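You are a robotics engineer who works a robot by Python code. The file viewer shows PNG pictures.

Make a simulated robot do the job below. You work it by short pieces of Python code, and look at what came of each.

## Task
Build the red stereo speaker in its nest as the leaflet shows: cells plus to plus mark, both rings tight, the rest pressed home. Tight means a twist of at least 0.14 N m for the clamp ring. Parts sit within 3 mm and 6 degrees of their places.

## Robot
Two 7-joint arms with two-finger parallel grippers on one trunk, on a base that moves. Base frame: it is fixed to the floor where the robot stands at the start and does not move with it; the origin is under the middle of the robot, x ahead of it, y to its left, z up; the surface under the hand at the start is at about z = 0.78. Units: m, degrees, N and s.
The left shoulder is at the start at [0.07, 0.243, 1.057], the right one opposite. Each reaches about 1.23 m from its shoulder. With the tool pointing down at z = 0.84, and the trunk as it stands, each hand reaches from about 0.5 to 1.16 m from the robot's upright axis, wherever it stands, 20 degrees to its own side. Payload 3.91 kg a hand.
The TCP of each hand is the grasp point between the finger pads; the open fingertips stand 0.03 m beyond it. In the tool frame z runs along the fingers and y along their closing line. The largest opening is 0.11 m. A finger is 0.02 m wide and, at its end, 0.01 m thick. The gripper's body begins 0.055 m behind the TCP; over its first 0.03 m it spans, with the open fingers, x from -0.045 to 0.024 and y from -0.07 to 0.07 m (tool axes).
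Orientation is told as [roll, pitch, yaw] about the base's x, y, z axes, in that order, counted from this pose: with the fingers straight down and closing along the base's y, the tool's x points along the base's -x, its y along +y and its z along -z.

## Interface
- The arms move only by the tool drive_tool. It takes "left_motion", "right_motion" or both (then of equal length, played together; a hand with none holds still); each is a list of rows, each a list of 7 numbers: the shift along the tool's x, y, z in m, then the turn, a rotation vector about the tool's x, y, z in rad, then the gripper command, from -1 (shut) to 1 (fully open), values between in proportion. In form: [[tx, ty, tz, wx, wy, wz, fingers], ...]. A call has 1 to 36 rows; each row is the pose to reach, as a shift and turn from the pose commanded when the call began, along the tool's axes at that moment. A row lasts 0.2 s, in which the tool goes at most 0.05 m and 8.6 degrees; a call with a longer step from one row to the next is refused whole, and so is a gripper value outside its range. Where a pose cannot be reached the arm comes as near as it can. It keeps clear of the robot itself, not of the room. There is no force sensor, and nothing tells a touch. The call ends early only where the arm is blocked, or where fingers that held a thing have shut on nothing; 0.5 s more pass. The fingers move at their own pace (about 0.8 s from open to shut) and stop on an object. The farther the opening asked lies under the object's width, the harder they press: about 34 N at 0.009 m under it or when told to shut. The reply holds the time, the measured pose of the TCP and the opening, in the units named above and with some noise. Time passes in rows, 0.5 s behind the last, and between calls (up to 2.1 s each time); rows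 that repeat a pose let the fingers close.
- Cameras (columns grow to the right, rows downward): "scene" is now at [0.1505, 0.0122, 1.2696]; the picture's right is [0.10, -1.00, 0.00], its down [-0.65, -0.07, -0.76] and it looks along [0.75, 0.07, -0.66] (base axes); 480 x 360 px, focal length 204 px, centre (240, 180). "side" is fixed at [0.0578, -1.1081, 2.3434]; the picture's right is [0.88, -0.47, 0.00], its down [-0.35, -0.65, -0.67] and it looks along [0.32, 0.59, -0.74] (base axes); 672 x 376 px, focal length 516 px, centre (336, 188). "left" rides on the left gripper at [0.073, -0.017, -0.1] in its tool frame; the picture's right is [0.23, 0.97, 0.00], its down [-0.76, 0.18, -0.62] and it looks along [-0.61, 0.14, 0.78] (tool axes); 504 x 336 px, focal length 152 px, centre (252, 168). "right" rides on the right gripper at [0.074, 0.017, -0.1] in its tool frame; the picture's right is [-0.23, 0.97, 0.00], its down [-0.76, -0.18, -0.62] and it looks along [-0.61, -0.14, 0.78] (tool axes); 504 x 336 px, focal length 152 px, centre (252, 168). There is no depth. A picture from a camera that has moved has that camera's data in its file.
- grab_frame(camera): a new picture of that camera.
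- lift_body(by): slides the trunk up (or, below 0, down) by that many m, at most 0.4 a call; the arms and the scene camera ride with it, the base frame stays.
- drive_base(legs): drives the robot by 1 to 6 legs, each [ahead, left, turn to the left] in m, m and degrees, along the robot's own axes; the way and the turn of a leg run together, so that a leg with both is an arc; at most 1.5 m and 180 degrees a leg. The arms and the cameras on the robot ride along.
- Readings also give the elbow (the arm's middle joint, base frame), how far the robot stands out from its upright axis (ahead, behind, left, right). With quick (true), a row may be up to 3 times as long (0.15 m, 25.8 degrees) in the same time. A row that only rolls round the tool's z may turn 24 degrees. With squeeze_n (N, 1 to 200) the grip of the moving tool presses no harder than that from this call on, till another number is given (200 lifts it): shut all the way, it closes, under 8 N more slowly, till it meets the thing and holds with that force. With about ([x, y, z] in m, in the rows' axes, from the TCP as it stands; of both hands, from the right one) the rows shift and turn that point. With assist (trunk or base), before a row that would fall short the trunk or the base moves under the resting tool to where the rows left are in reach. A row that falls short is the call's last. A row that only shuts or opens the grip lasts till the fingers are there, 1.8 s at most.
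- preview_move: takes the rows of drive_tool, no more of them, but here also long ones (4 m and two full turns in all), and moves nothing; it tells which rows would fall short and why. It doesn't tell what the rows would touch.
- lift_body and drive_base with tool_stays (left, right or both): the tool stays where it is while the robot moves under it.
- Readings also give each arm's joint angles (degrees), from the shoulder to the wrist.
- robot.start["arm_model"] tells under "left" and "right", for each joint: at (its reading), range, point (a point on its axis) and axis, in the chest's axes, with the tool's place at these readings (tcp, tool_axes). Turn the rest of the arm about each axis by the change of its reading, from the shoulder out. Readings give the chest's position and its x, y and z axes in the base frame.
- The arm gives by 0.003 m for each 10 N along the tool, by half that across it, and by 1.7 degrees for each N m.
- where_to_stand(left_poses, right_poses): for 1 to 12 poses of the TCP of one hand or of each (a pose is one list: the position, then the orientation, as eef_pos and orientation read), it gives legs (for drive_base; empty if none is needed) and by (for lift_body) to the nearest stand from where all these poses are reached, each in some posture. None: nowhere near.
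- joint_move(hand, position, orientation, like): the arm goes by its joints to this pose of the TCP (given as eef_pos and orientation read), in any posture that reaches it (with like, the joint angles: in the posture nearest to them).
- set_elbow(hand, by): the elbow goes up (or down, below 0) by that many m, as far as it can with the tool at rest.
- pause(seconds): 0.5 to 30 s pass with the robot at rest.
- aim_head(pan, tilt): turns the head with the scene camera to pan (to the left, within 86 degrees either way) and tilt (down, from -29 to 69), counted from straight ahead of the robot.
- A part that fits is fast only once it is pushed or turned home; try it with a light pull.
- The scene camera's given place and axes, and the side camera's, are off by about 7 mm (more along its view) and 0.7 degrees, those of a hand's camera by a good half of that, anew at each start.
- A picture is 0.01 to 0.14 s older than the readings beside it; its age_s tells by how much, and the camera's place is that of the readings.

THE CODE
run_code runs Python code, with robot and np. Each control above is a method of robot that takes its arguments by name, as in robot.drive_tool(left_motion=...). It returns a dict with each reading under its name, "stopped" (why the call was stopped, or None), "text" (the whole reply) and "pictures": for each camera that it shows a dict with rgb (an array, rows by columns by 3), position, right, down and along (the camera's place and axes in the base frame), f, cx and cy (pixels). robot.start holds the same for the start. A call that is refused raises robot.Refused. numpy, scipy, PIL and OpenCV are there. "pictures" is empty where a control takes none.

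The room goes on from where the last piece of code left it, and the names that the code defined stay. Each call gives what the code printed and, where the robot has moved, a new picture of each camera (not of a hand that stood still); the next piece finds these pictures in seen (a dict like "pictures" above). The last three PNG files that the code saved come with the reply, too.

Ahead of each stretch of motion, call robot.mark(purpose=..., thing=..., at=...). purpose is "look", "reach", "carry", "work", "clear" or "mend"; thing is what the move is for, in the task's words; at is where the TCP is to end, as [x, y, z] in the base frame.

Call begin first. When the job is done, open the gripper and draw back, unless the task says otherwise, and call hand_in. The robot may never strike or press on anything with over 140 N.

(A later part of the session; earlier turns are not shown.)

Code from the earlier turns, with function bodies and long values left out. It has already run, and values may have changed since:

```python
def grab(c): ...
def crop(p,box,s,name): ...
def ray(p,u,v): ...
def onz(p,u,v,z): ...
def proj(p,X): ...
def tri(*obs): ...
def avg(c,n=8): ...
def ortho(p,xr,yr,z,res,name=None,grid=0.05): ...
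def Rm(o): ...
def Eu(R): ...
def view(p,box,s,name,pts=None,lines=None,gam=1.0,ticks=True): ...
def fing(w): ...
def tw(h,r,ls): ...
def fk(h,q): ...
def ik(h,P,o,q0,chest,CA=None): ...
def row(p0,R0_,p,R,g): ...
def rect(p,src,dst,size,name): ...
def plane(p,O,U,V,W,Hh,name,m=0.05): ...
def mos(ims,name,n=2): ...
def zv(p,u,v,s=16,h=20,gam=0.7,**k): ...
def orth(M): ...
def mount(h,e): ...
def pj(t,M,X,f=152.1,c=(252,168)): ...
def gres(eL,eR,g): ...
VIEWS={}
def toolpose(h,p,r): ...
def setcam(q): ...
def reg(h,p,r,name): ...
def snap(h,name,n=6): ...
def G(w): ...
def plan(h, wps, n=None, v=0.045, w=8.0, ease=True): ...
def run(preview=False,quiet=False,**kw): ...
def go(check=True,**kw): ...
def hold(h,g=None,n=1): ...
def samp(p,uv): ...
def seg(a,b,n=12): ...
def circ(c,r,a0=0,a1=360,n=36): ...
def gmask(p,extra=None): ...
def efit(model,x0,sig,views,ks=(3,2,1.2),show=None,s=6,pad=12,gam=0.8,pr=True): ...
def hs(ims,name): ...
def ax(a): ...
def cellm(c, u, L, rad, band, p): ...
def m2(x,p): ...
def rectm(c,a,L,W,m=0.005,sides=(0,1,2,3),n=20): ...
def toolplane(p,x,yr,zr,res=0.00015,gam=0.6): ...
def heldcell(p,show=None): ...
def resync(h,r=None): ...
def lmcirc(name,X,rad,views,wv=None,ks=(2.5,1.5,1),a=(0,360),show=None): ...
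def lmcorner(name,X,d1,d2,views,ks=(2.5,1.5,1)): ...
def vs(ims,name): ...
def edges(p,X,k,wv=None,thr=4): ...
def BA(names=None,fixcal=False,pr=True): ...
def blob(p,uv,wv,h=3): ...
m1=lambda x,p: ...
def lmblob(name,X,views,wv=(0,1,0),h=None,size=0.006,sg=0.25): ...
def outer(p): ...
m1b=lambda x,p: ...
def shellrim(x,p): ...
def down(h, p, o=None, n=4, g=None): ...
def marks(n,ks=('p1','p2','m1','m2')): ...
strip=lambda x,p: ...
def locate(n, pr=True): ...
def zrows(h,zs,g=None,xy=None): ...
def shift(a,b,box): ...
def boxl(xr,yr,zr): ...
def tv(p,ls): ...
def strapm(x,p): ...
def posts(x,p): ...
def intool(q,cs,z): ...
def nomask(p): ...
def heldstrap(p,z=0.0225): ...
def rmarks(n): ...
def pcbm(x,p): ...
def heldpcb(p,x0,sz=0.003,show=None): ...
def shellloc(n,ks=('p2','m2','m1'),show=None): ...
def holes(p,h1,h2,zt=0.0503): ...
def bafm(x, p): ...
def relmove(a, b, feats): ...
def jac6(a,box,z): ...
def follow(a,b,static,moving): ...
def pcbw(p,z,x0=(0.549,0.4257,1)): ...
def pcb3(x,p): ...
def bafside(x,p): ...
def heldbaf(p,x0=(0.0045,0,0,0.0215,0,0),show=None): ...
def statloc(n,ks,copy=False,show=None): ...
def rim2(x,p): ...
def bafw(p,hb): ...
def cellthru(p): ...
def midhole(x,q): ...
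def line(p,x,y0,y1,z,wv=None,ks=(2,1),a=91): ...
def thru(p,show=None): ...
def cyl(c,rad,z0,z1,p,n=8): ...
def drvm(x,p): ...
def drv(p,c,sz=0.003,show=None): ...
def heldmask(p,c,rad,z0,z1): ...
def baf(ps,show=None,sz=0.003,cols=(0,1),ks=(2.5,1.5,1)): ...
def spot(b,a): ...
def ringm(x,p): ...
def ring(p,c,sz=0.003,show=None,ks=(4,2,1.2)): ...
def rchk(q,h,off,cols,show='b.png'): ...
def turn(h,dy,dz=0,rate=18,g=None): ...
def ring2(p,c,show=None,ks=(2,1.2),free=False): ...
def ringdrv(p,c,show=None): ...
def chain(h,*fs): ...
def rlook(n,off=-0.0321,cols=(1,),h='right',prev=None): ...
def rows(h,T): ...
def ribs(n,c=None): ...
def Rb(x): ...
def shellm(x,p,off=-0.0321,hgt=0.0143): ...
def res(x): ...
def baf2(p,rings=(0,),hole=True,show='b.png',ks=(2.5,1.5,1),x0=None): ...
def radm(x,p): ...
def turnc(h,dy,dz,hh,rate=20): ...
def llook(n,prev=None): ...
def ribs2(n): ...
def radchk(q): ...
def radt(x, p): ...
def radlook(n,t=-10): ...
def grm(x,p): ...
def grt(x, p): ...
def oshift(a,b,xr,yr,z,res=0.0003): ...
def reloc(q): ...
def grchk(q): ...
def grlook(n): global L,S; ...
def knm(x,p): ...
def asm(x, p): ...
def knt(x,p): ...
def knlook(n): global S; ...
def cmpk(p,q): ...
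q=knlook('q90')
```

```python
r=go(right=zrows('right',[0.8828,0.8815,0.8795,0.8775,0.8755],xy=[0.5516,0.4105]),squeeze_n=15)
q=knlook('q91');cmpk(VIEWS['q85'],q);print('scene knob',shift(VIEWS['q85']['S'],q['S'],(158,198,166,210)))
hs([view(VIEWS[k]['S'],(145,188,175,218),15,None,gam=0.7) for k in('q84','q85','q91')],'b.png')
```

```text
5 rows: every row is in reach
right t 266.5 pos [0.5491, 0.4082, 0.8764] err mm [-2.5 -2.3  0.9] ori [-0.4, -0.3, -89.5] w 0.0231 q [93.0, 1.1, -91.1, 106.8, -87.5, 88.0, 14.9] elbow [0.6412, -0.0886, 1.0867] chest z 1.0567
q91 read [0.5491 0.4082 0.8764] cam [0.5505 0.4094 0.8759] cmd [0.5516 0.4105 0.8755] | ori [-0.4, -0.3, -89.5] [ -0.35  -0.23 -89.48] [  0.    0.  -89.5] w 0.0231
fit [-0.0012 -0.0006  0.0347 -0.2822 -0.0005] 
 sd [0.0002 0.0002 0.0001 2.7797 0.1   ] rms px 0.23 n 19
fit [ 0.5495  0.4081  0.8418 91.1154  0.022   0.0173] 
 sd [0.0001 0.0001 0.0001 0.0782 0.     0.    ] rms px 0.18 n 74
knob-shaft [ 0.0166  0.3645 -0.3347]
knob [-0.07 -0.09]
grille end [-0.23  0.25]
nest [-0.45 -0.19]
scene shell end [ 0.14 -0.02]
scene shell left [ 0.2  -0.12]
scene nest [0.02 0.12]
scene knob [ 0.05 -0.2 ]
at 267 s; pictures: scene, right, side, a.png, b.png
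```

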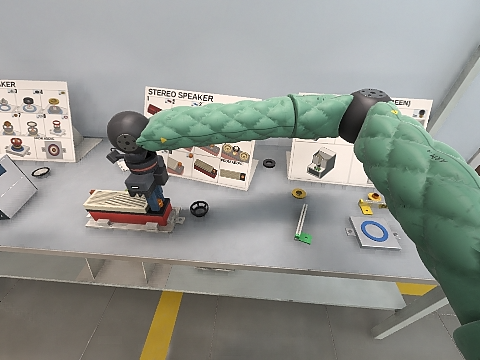

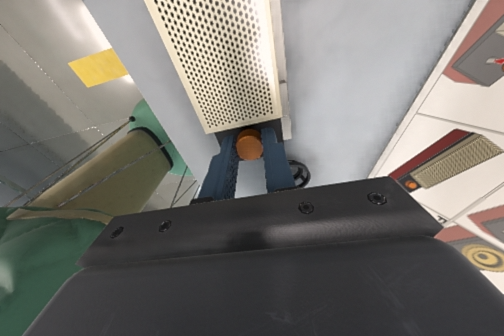

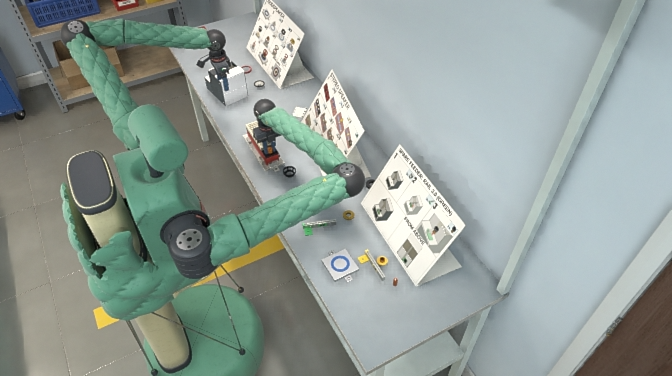

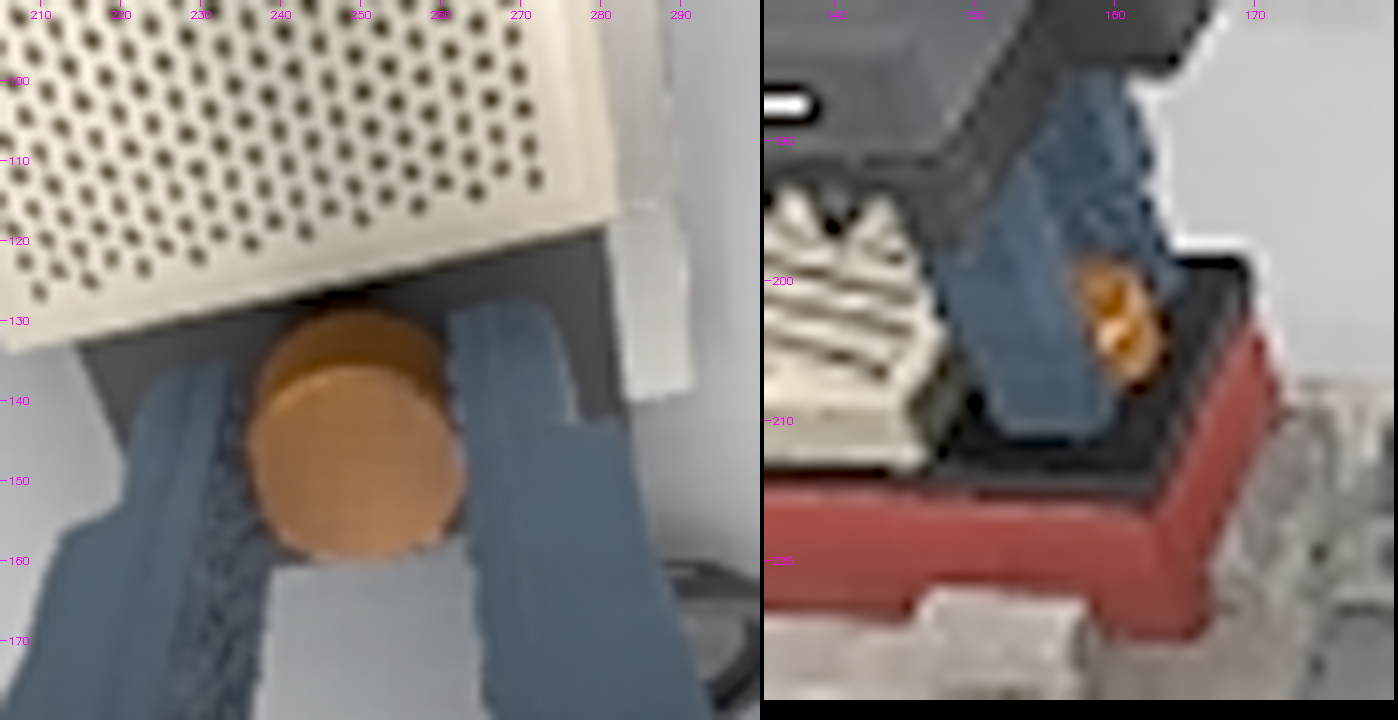

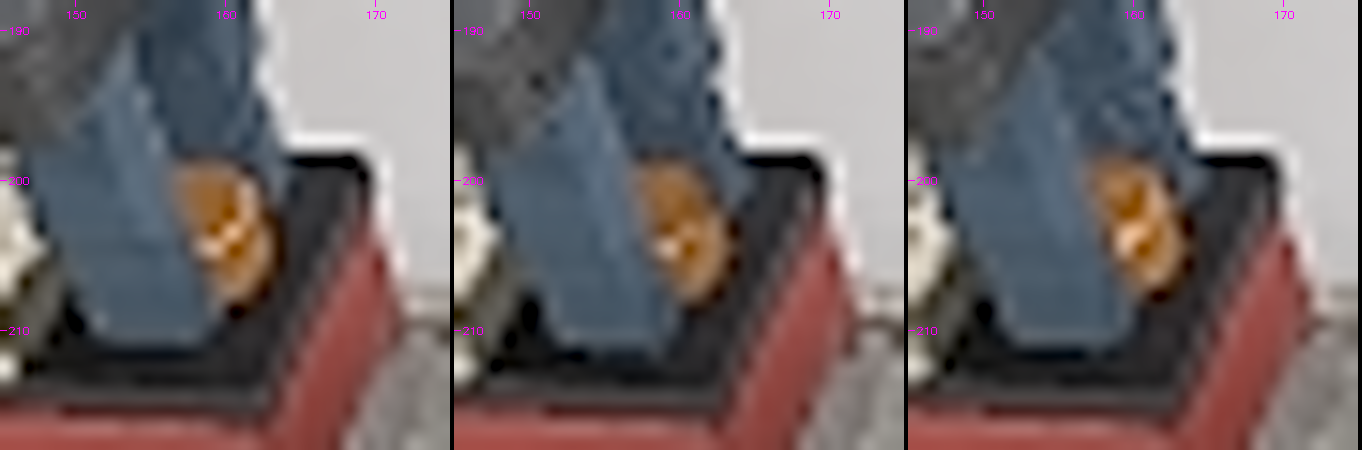

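```python
robot.mark(purpose='work',thing='knob',at=[0.549,0.409,0.875])
r=go(right=zrows('right',[0.873,0.870,0.867,0.8645],xy=[0.5514,0.4104]),squeeze_n=30)
q=knlook('q92');cmpk(VIEWS['q85'],q);print('scene knob',shift(VIEWS['q85']['S'],q['S'],(158,198,166,210)))
hs([view(VIEWS[k]['S'],(145,188,175,218),15,None,gam=0.7) for k in('q85','q91','q92')],'b.png')
```

```text
4 rows: every row is in reach
right t 267.6 pos [0.5486, 0.4099, 0.8746] err mm [-2.8 -0.5 10.1] ori [0.2, 0.0, -89.5] w 0.023 q [92.9, 1.1, -91.3, 106.9, -88.1, 87.8, 15.0] elbow [0.6412, -0.0886, 1.0867] chest z 1.0583
q92 read [0.5486 0.4099 0.8746] cam [0.5499 0.4093 0.8753] cmd [0.5514 0.4104 0.8645] | ori [0.2, 0.0, -89.5] [  0.22   0.03 -89.51] [  0.    0.  -89.5] w 0.023
fit [-0.0016 -0.0009  0.0347  0.4553 -0.0006] 
 sd [0.0002 0.0002 0.0001 2.7929 0.1   ] rms px 0.07 n 16
fit [ 0.5492  0.4094  0.842  91.1579  0.022   0.0173] 
 sd [0.0001 0.0001 0.0001 0.0755 0.     0.    ] rms px 0.16 n 75
knob-shaft [ 0.12    0.0343 -1.6919]
knob [0.15 0.33]
grille end [-0.25  0.23]
nest [-0.47 -0.17]
scene shell end [0.15 0.  ]
scene shell left [ 0.47 -0.08]
scene nest [-0.02  0.01]
scene knob [ 0.28 -0.02]
at 268 s; pictures: scene, side, a.png, b.png
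```

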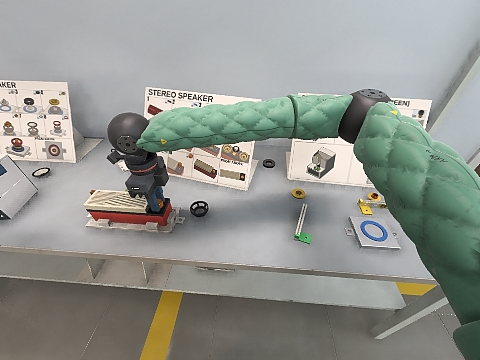

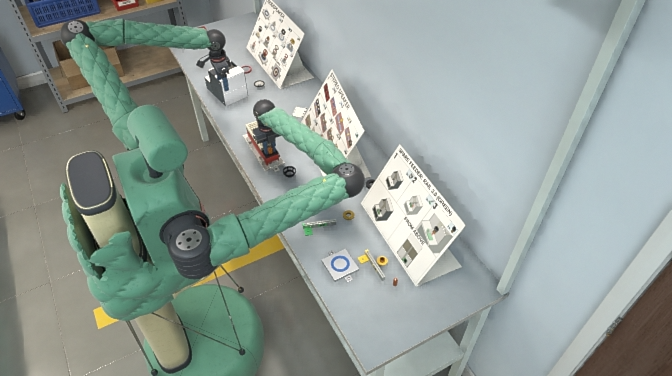

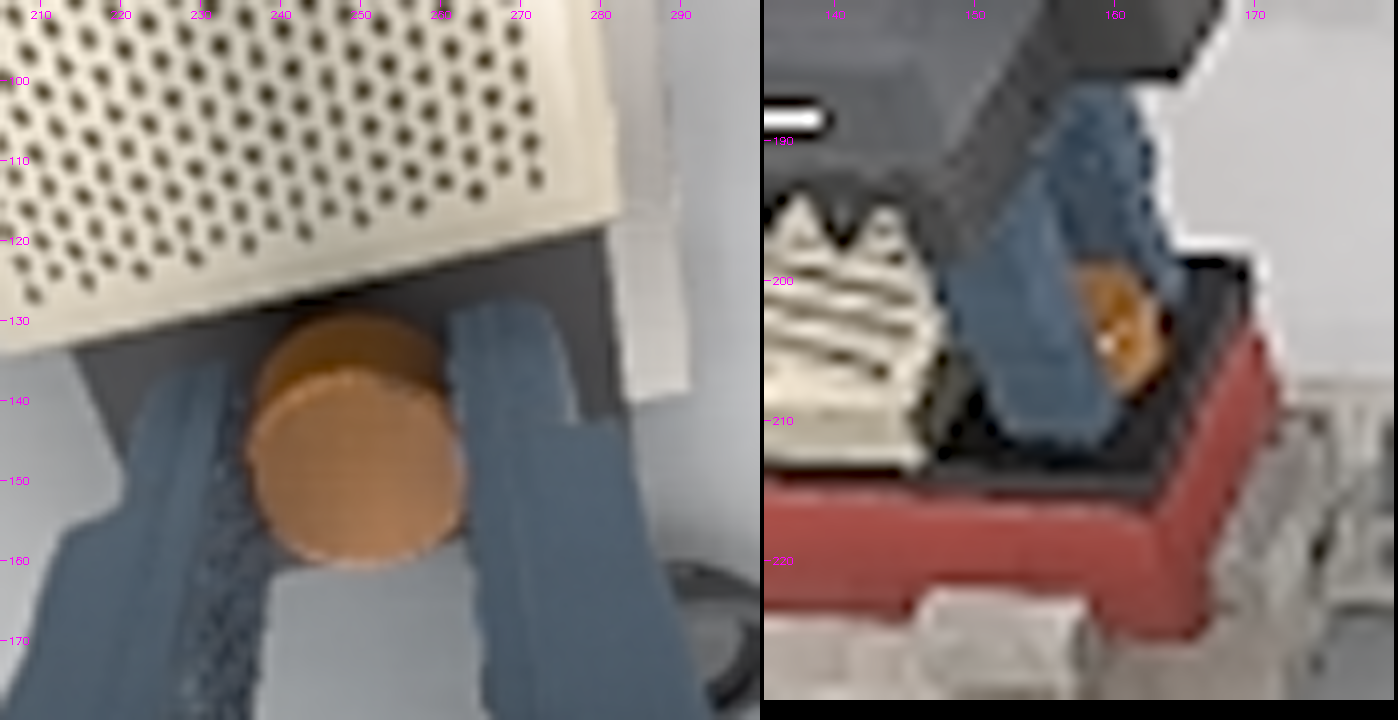

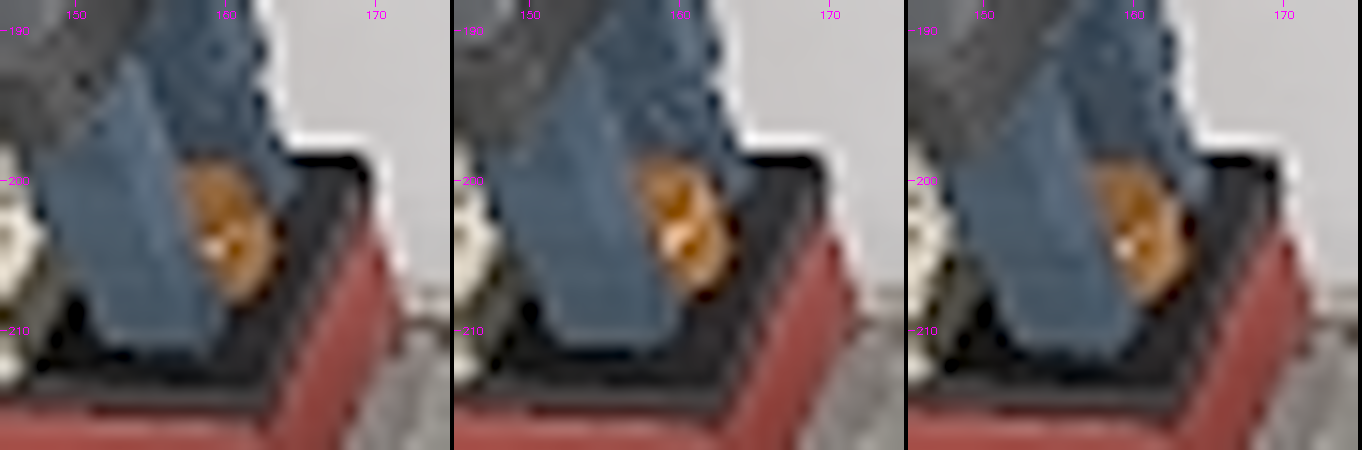

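```python
robot.mark(purpose='clear',thing='knob',at=[0.50,0.05,1.01])
r=go(right=chain('right',lambda:zrows('right',[0.8725]),lambda:hold('right',G(0.04),1)))
r=go(right=plan('right',[([0.551,0.409,0.905],None,None),([0.54,0.33,0.97],None,G(0.08)),([0.50,-0.05,1.01],None,None)]))
S=avg('scene',12);L=avg('left',12);D=avg('side',12)
view(S,(75,175,195,240),10,'a.png',gam=0.8);view(L,(0,50,200,145),6,'b.png',gam=0.8)
p0=robot.start['pictures']['side'];hs([view(p0,(160,20,520,376),2,None,ticks=False),view(D,(160,20,520,376),2,None,ticks=False)],'c.png')
```

```text
2 rows: every row is in reach
right t 268.7 pos [0.5487, 0.4095, 0.8747] err mm [-2.7 -0.9  2.2] ori [0.1, -0.1, -89.4] w 0.0397 q [93.0, 1.2, -91.2, 107.1, -88.0, 87.9, 15.1] elbow [0.6417, -0.0896, 1.0845] chest z 1.0575
14 rows: every row is in reach
right t 272.4 pos [0.4986, -0.051, 1.0098] err mm [-1.4 -1.  -0.2] ori [0.1, -0.2, -89.6] w 0.0799 q [97.8, 55.9, -76.5, 140.5, -72.1, 99.1, -4.1] elbow [0.4258, -0.54, 1.114] chest z 1.0567
at 272 s; pictures: scene, right, side, a.png, b.png, c.png
```

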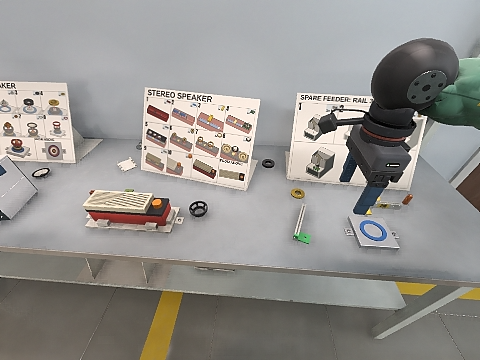

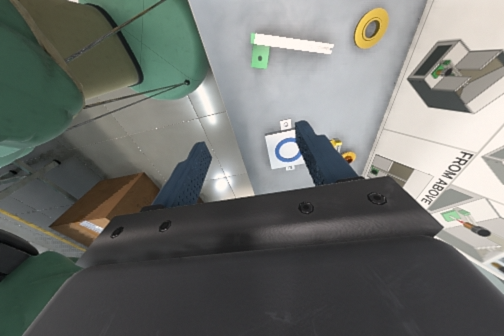

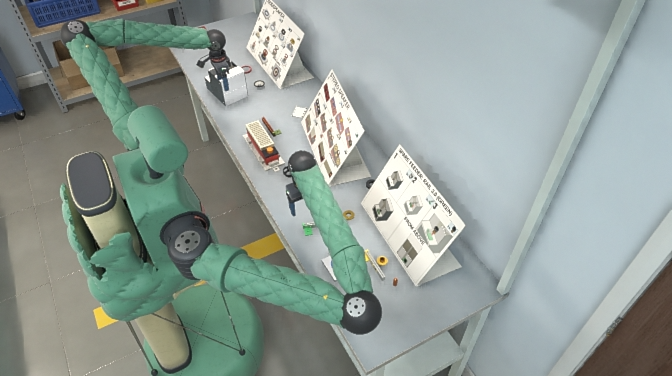

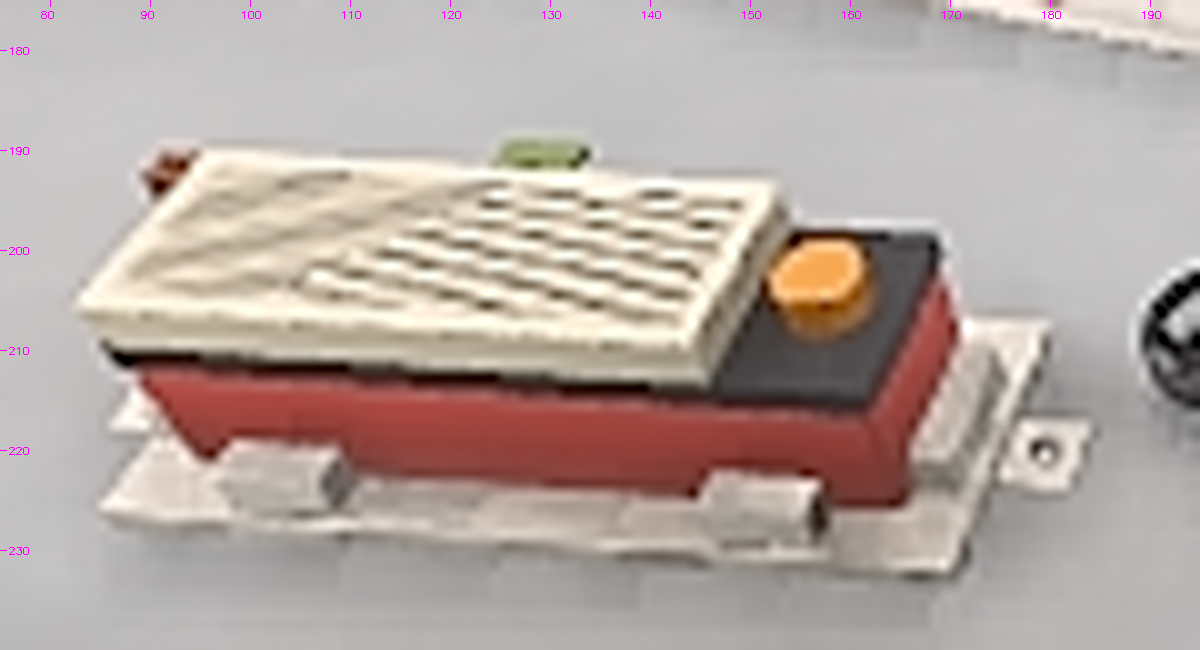

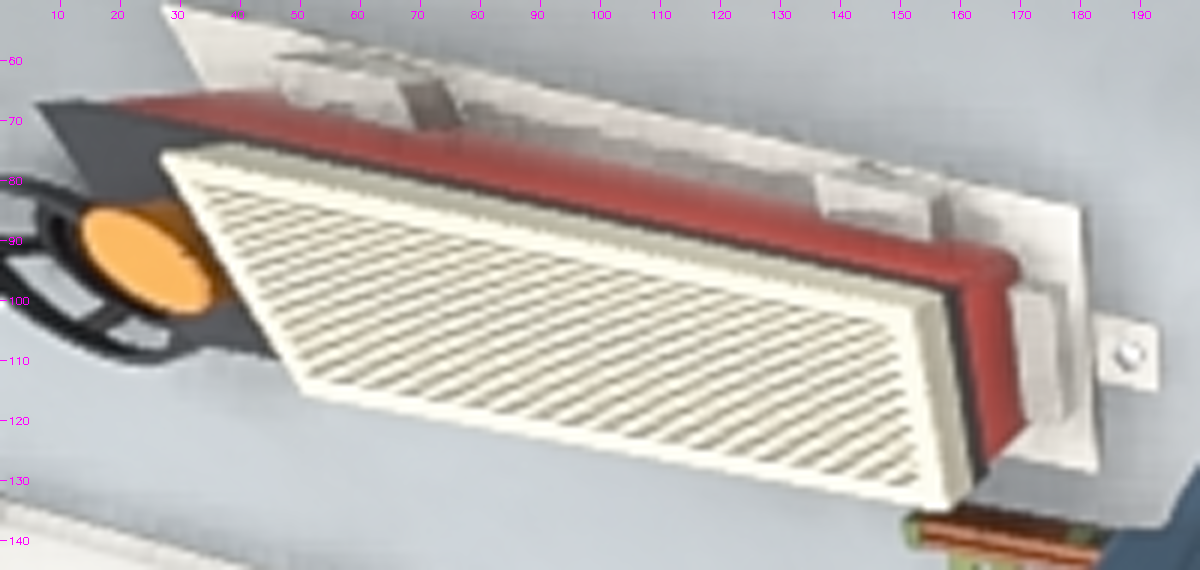

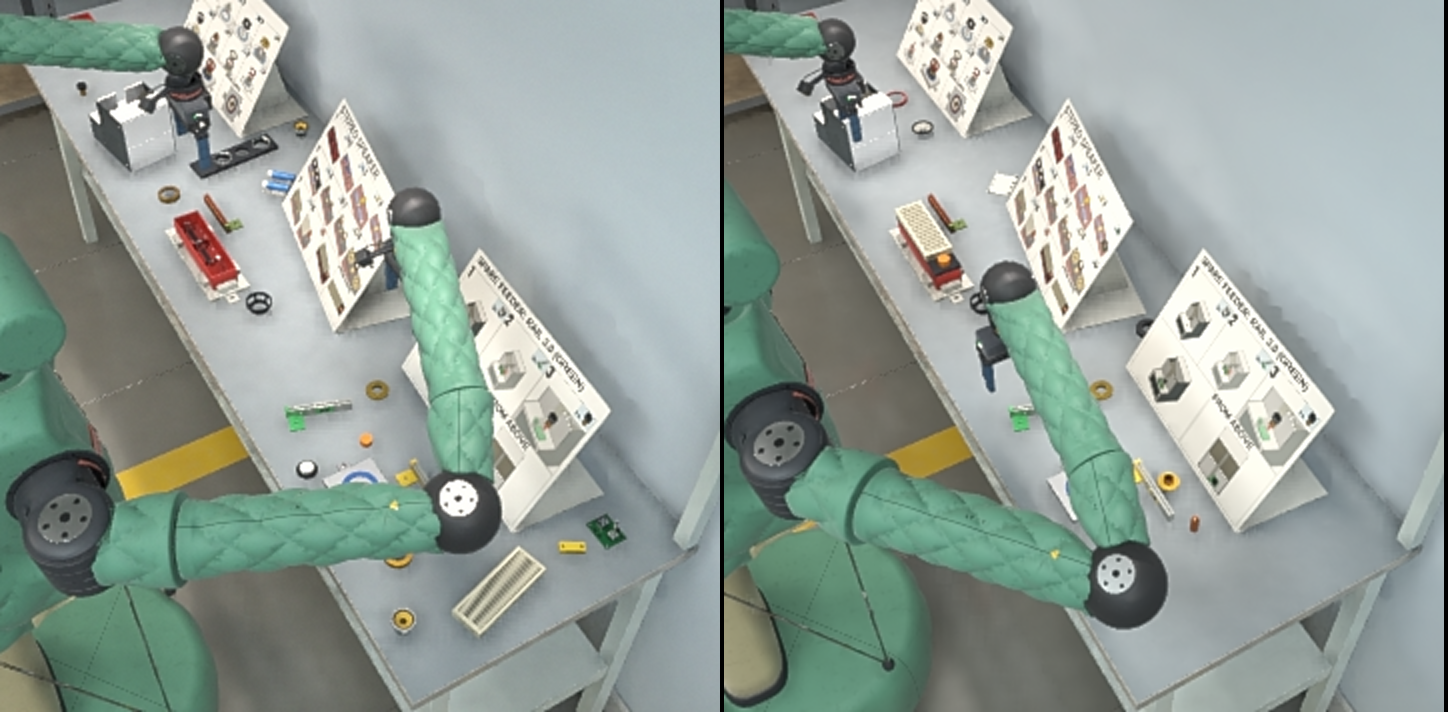

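Request:
hand_in()

```text
Handed in.
```

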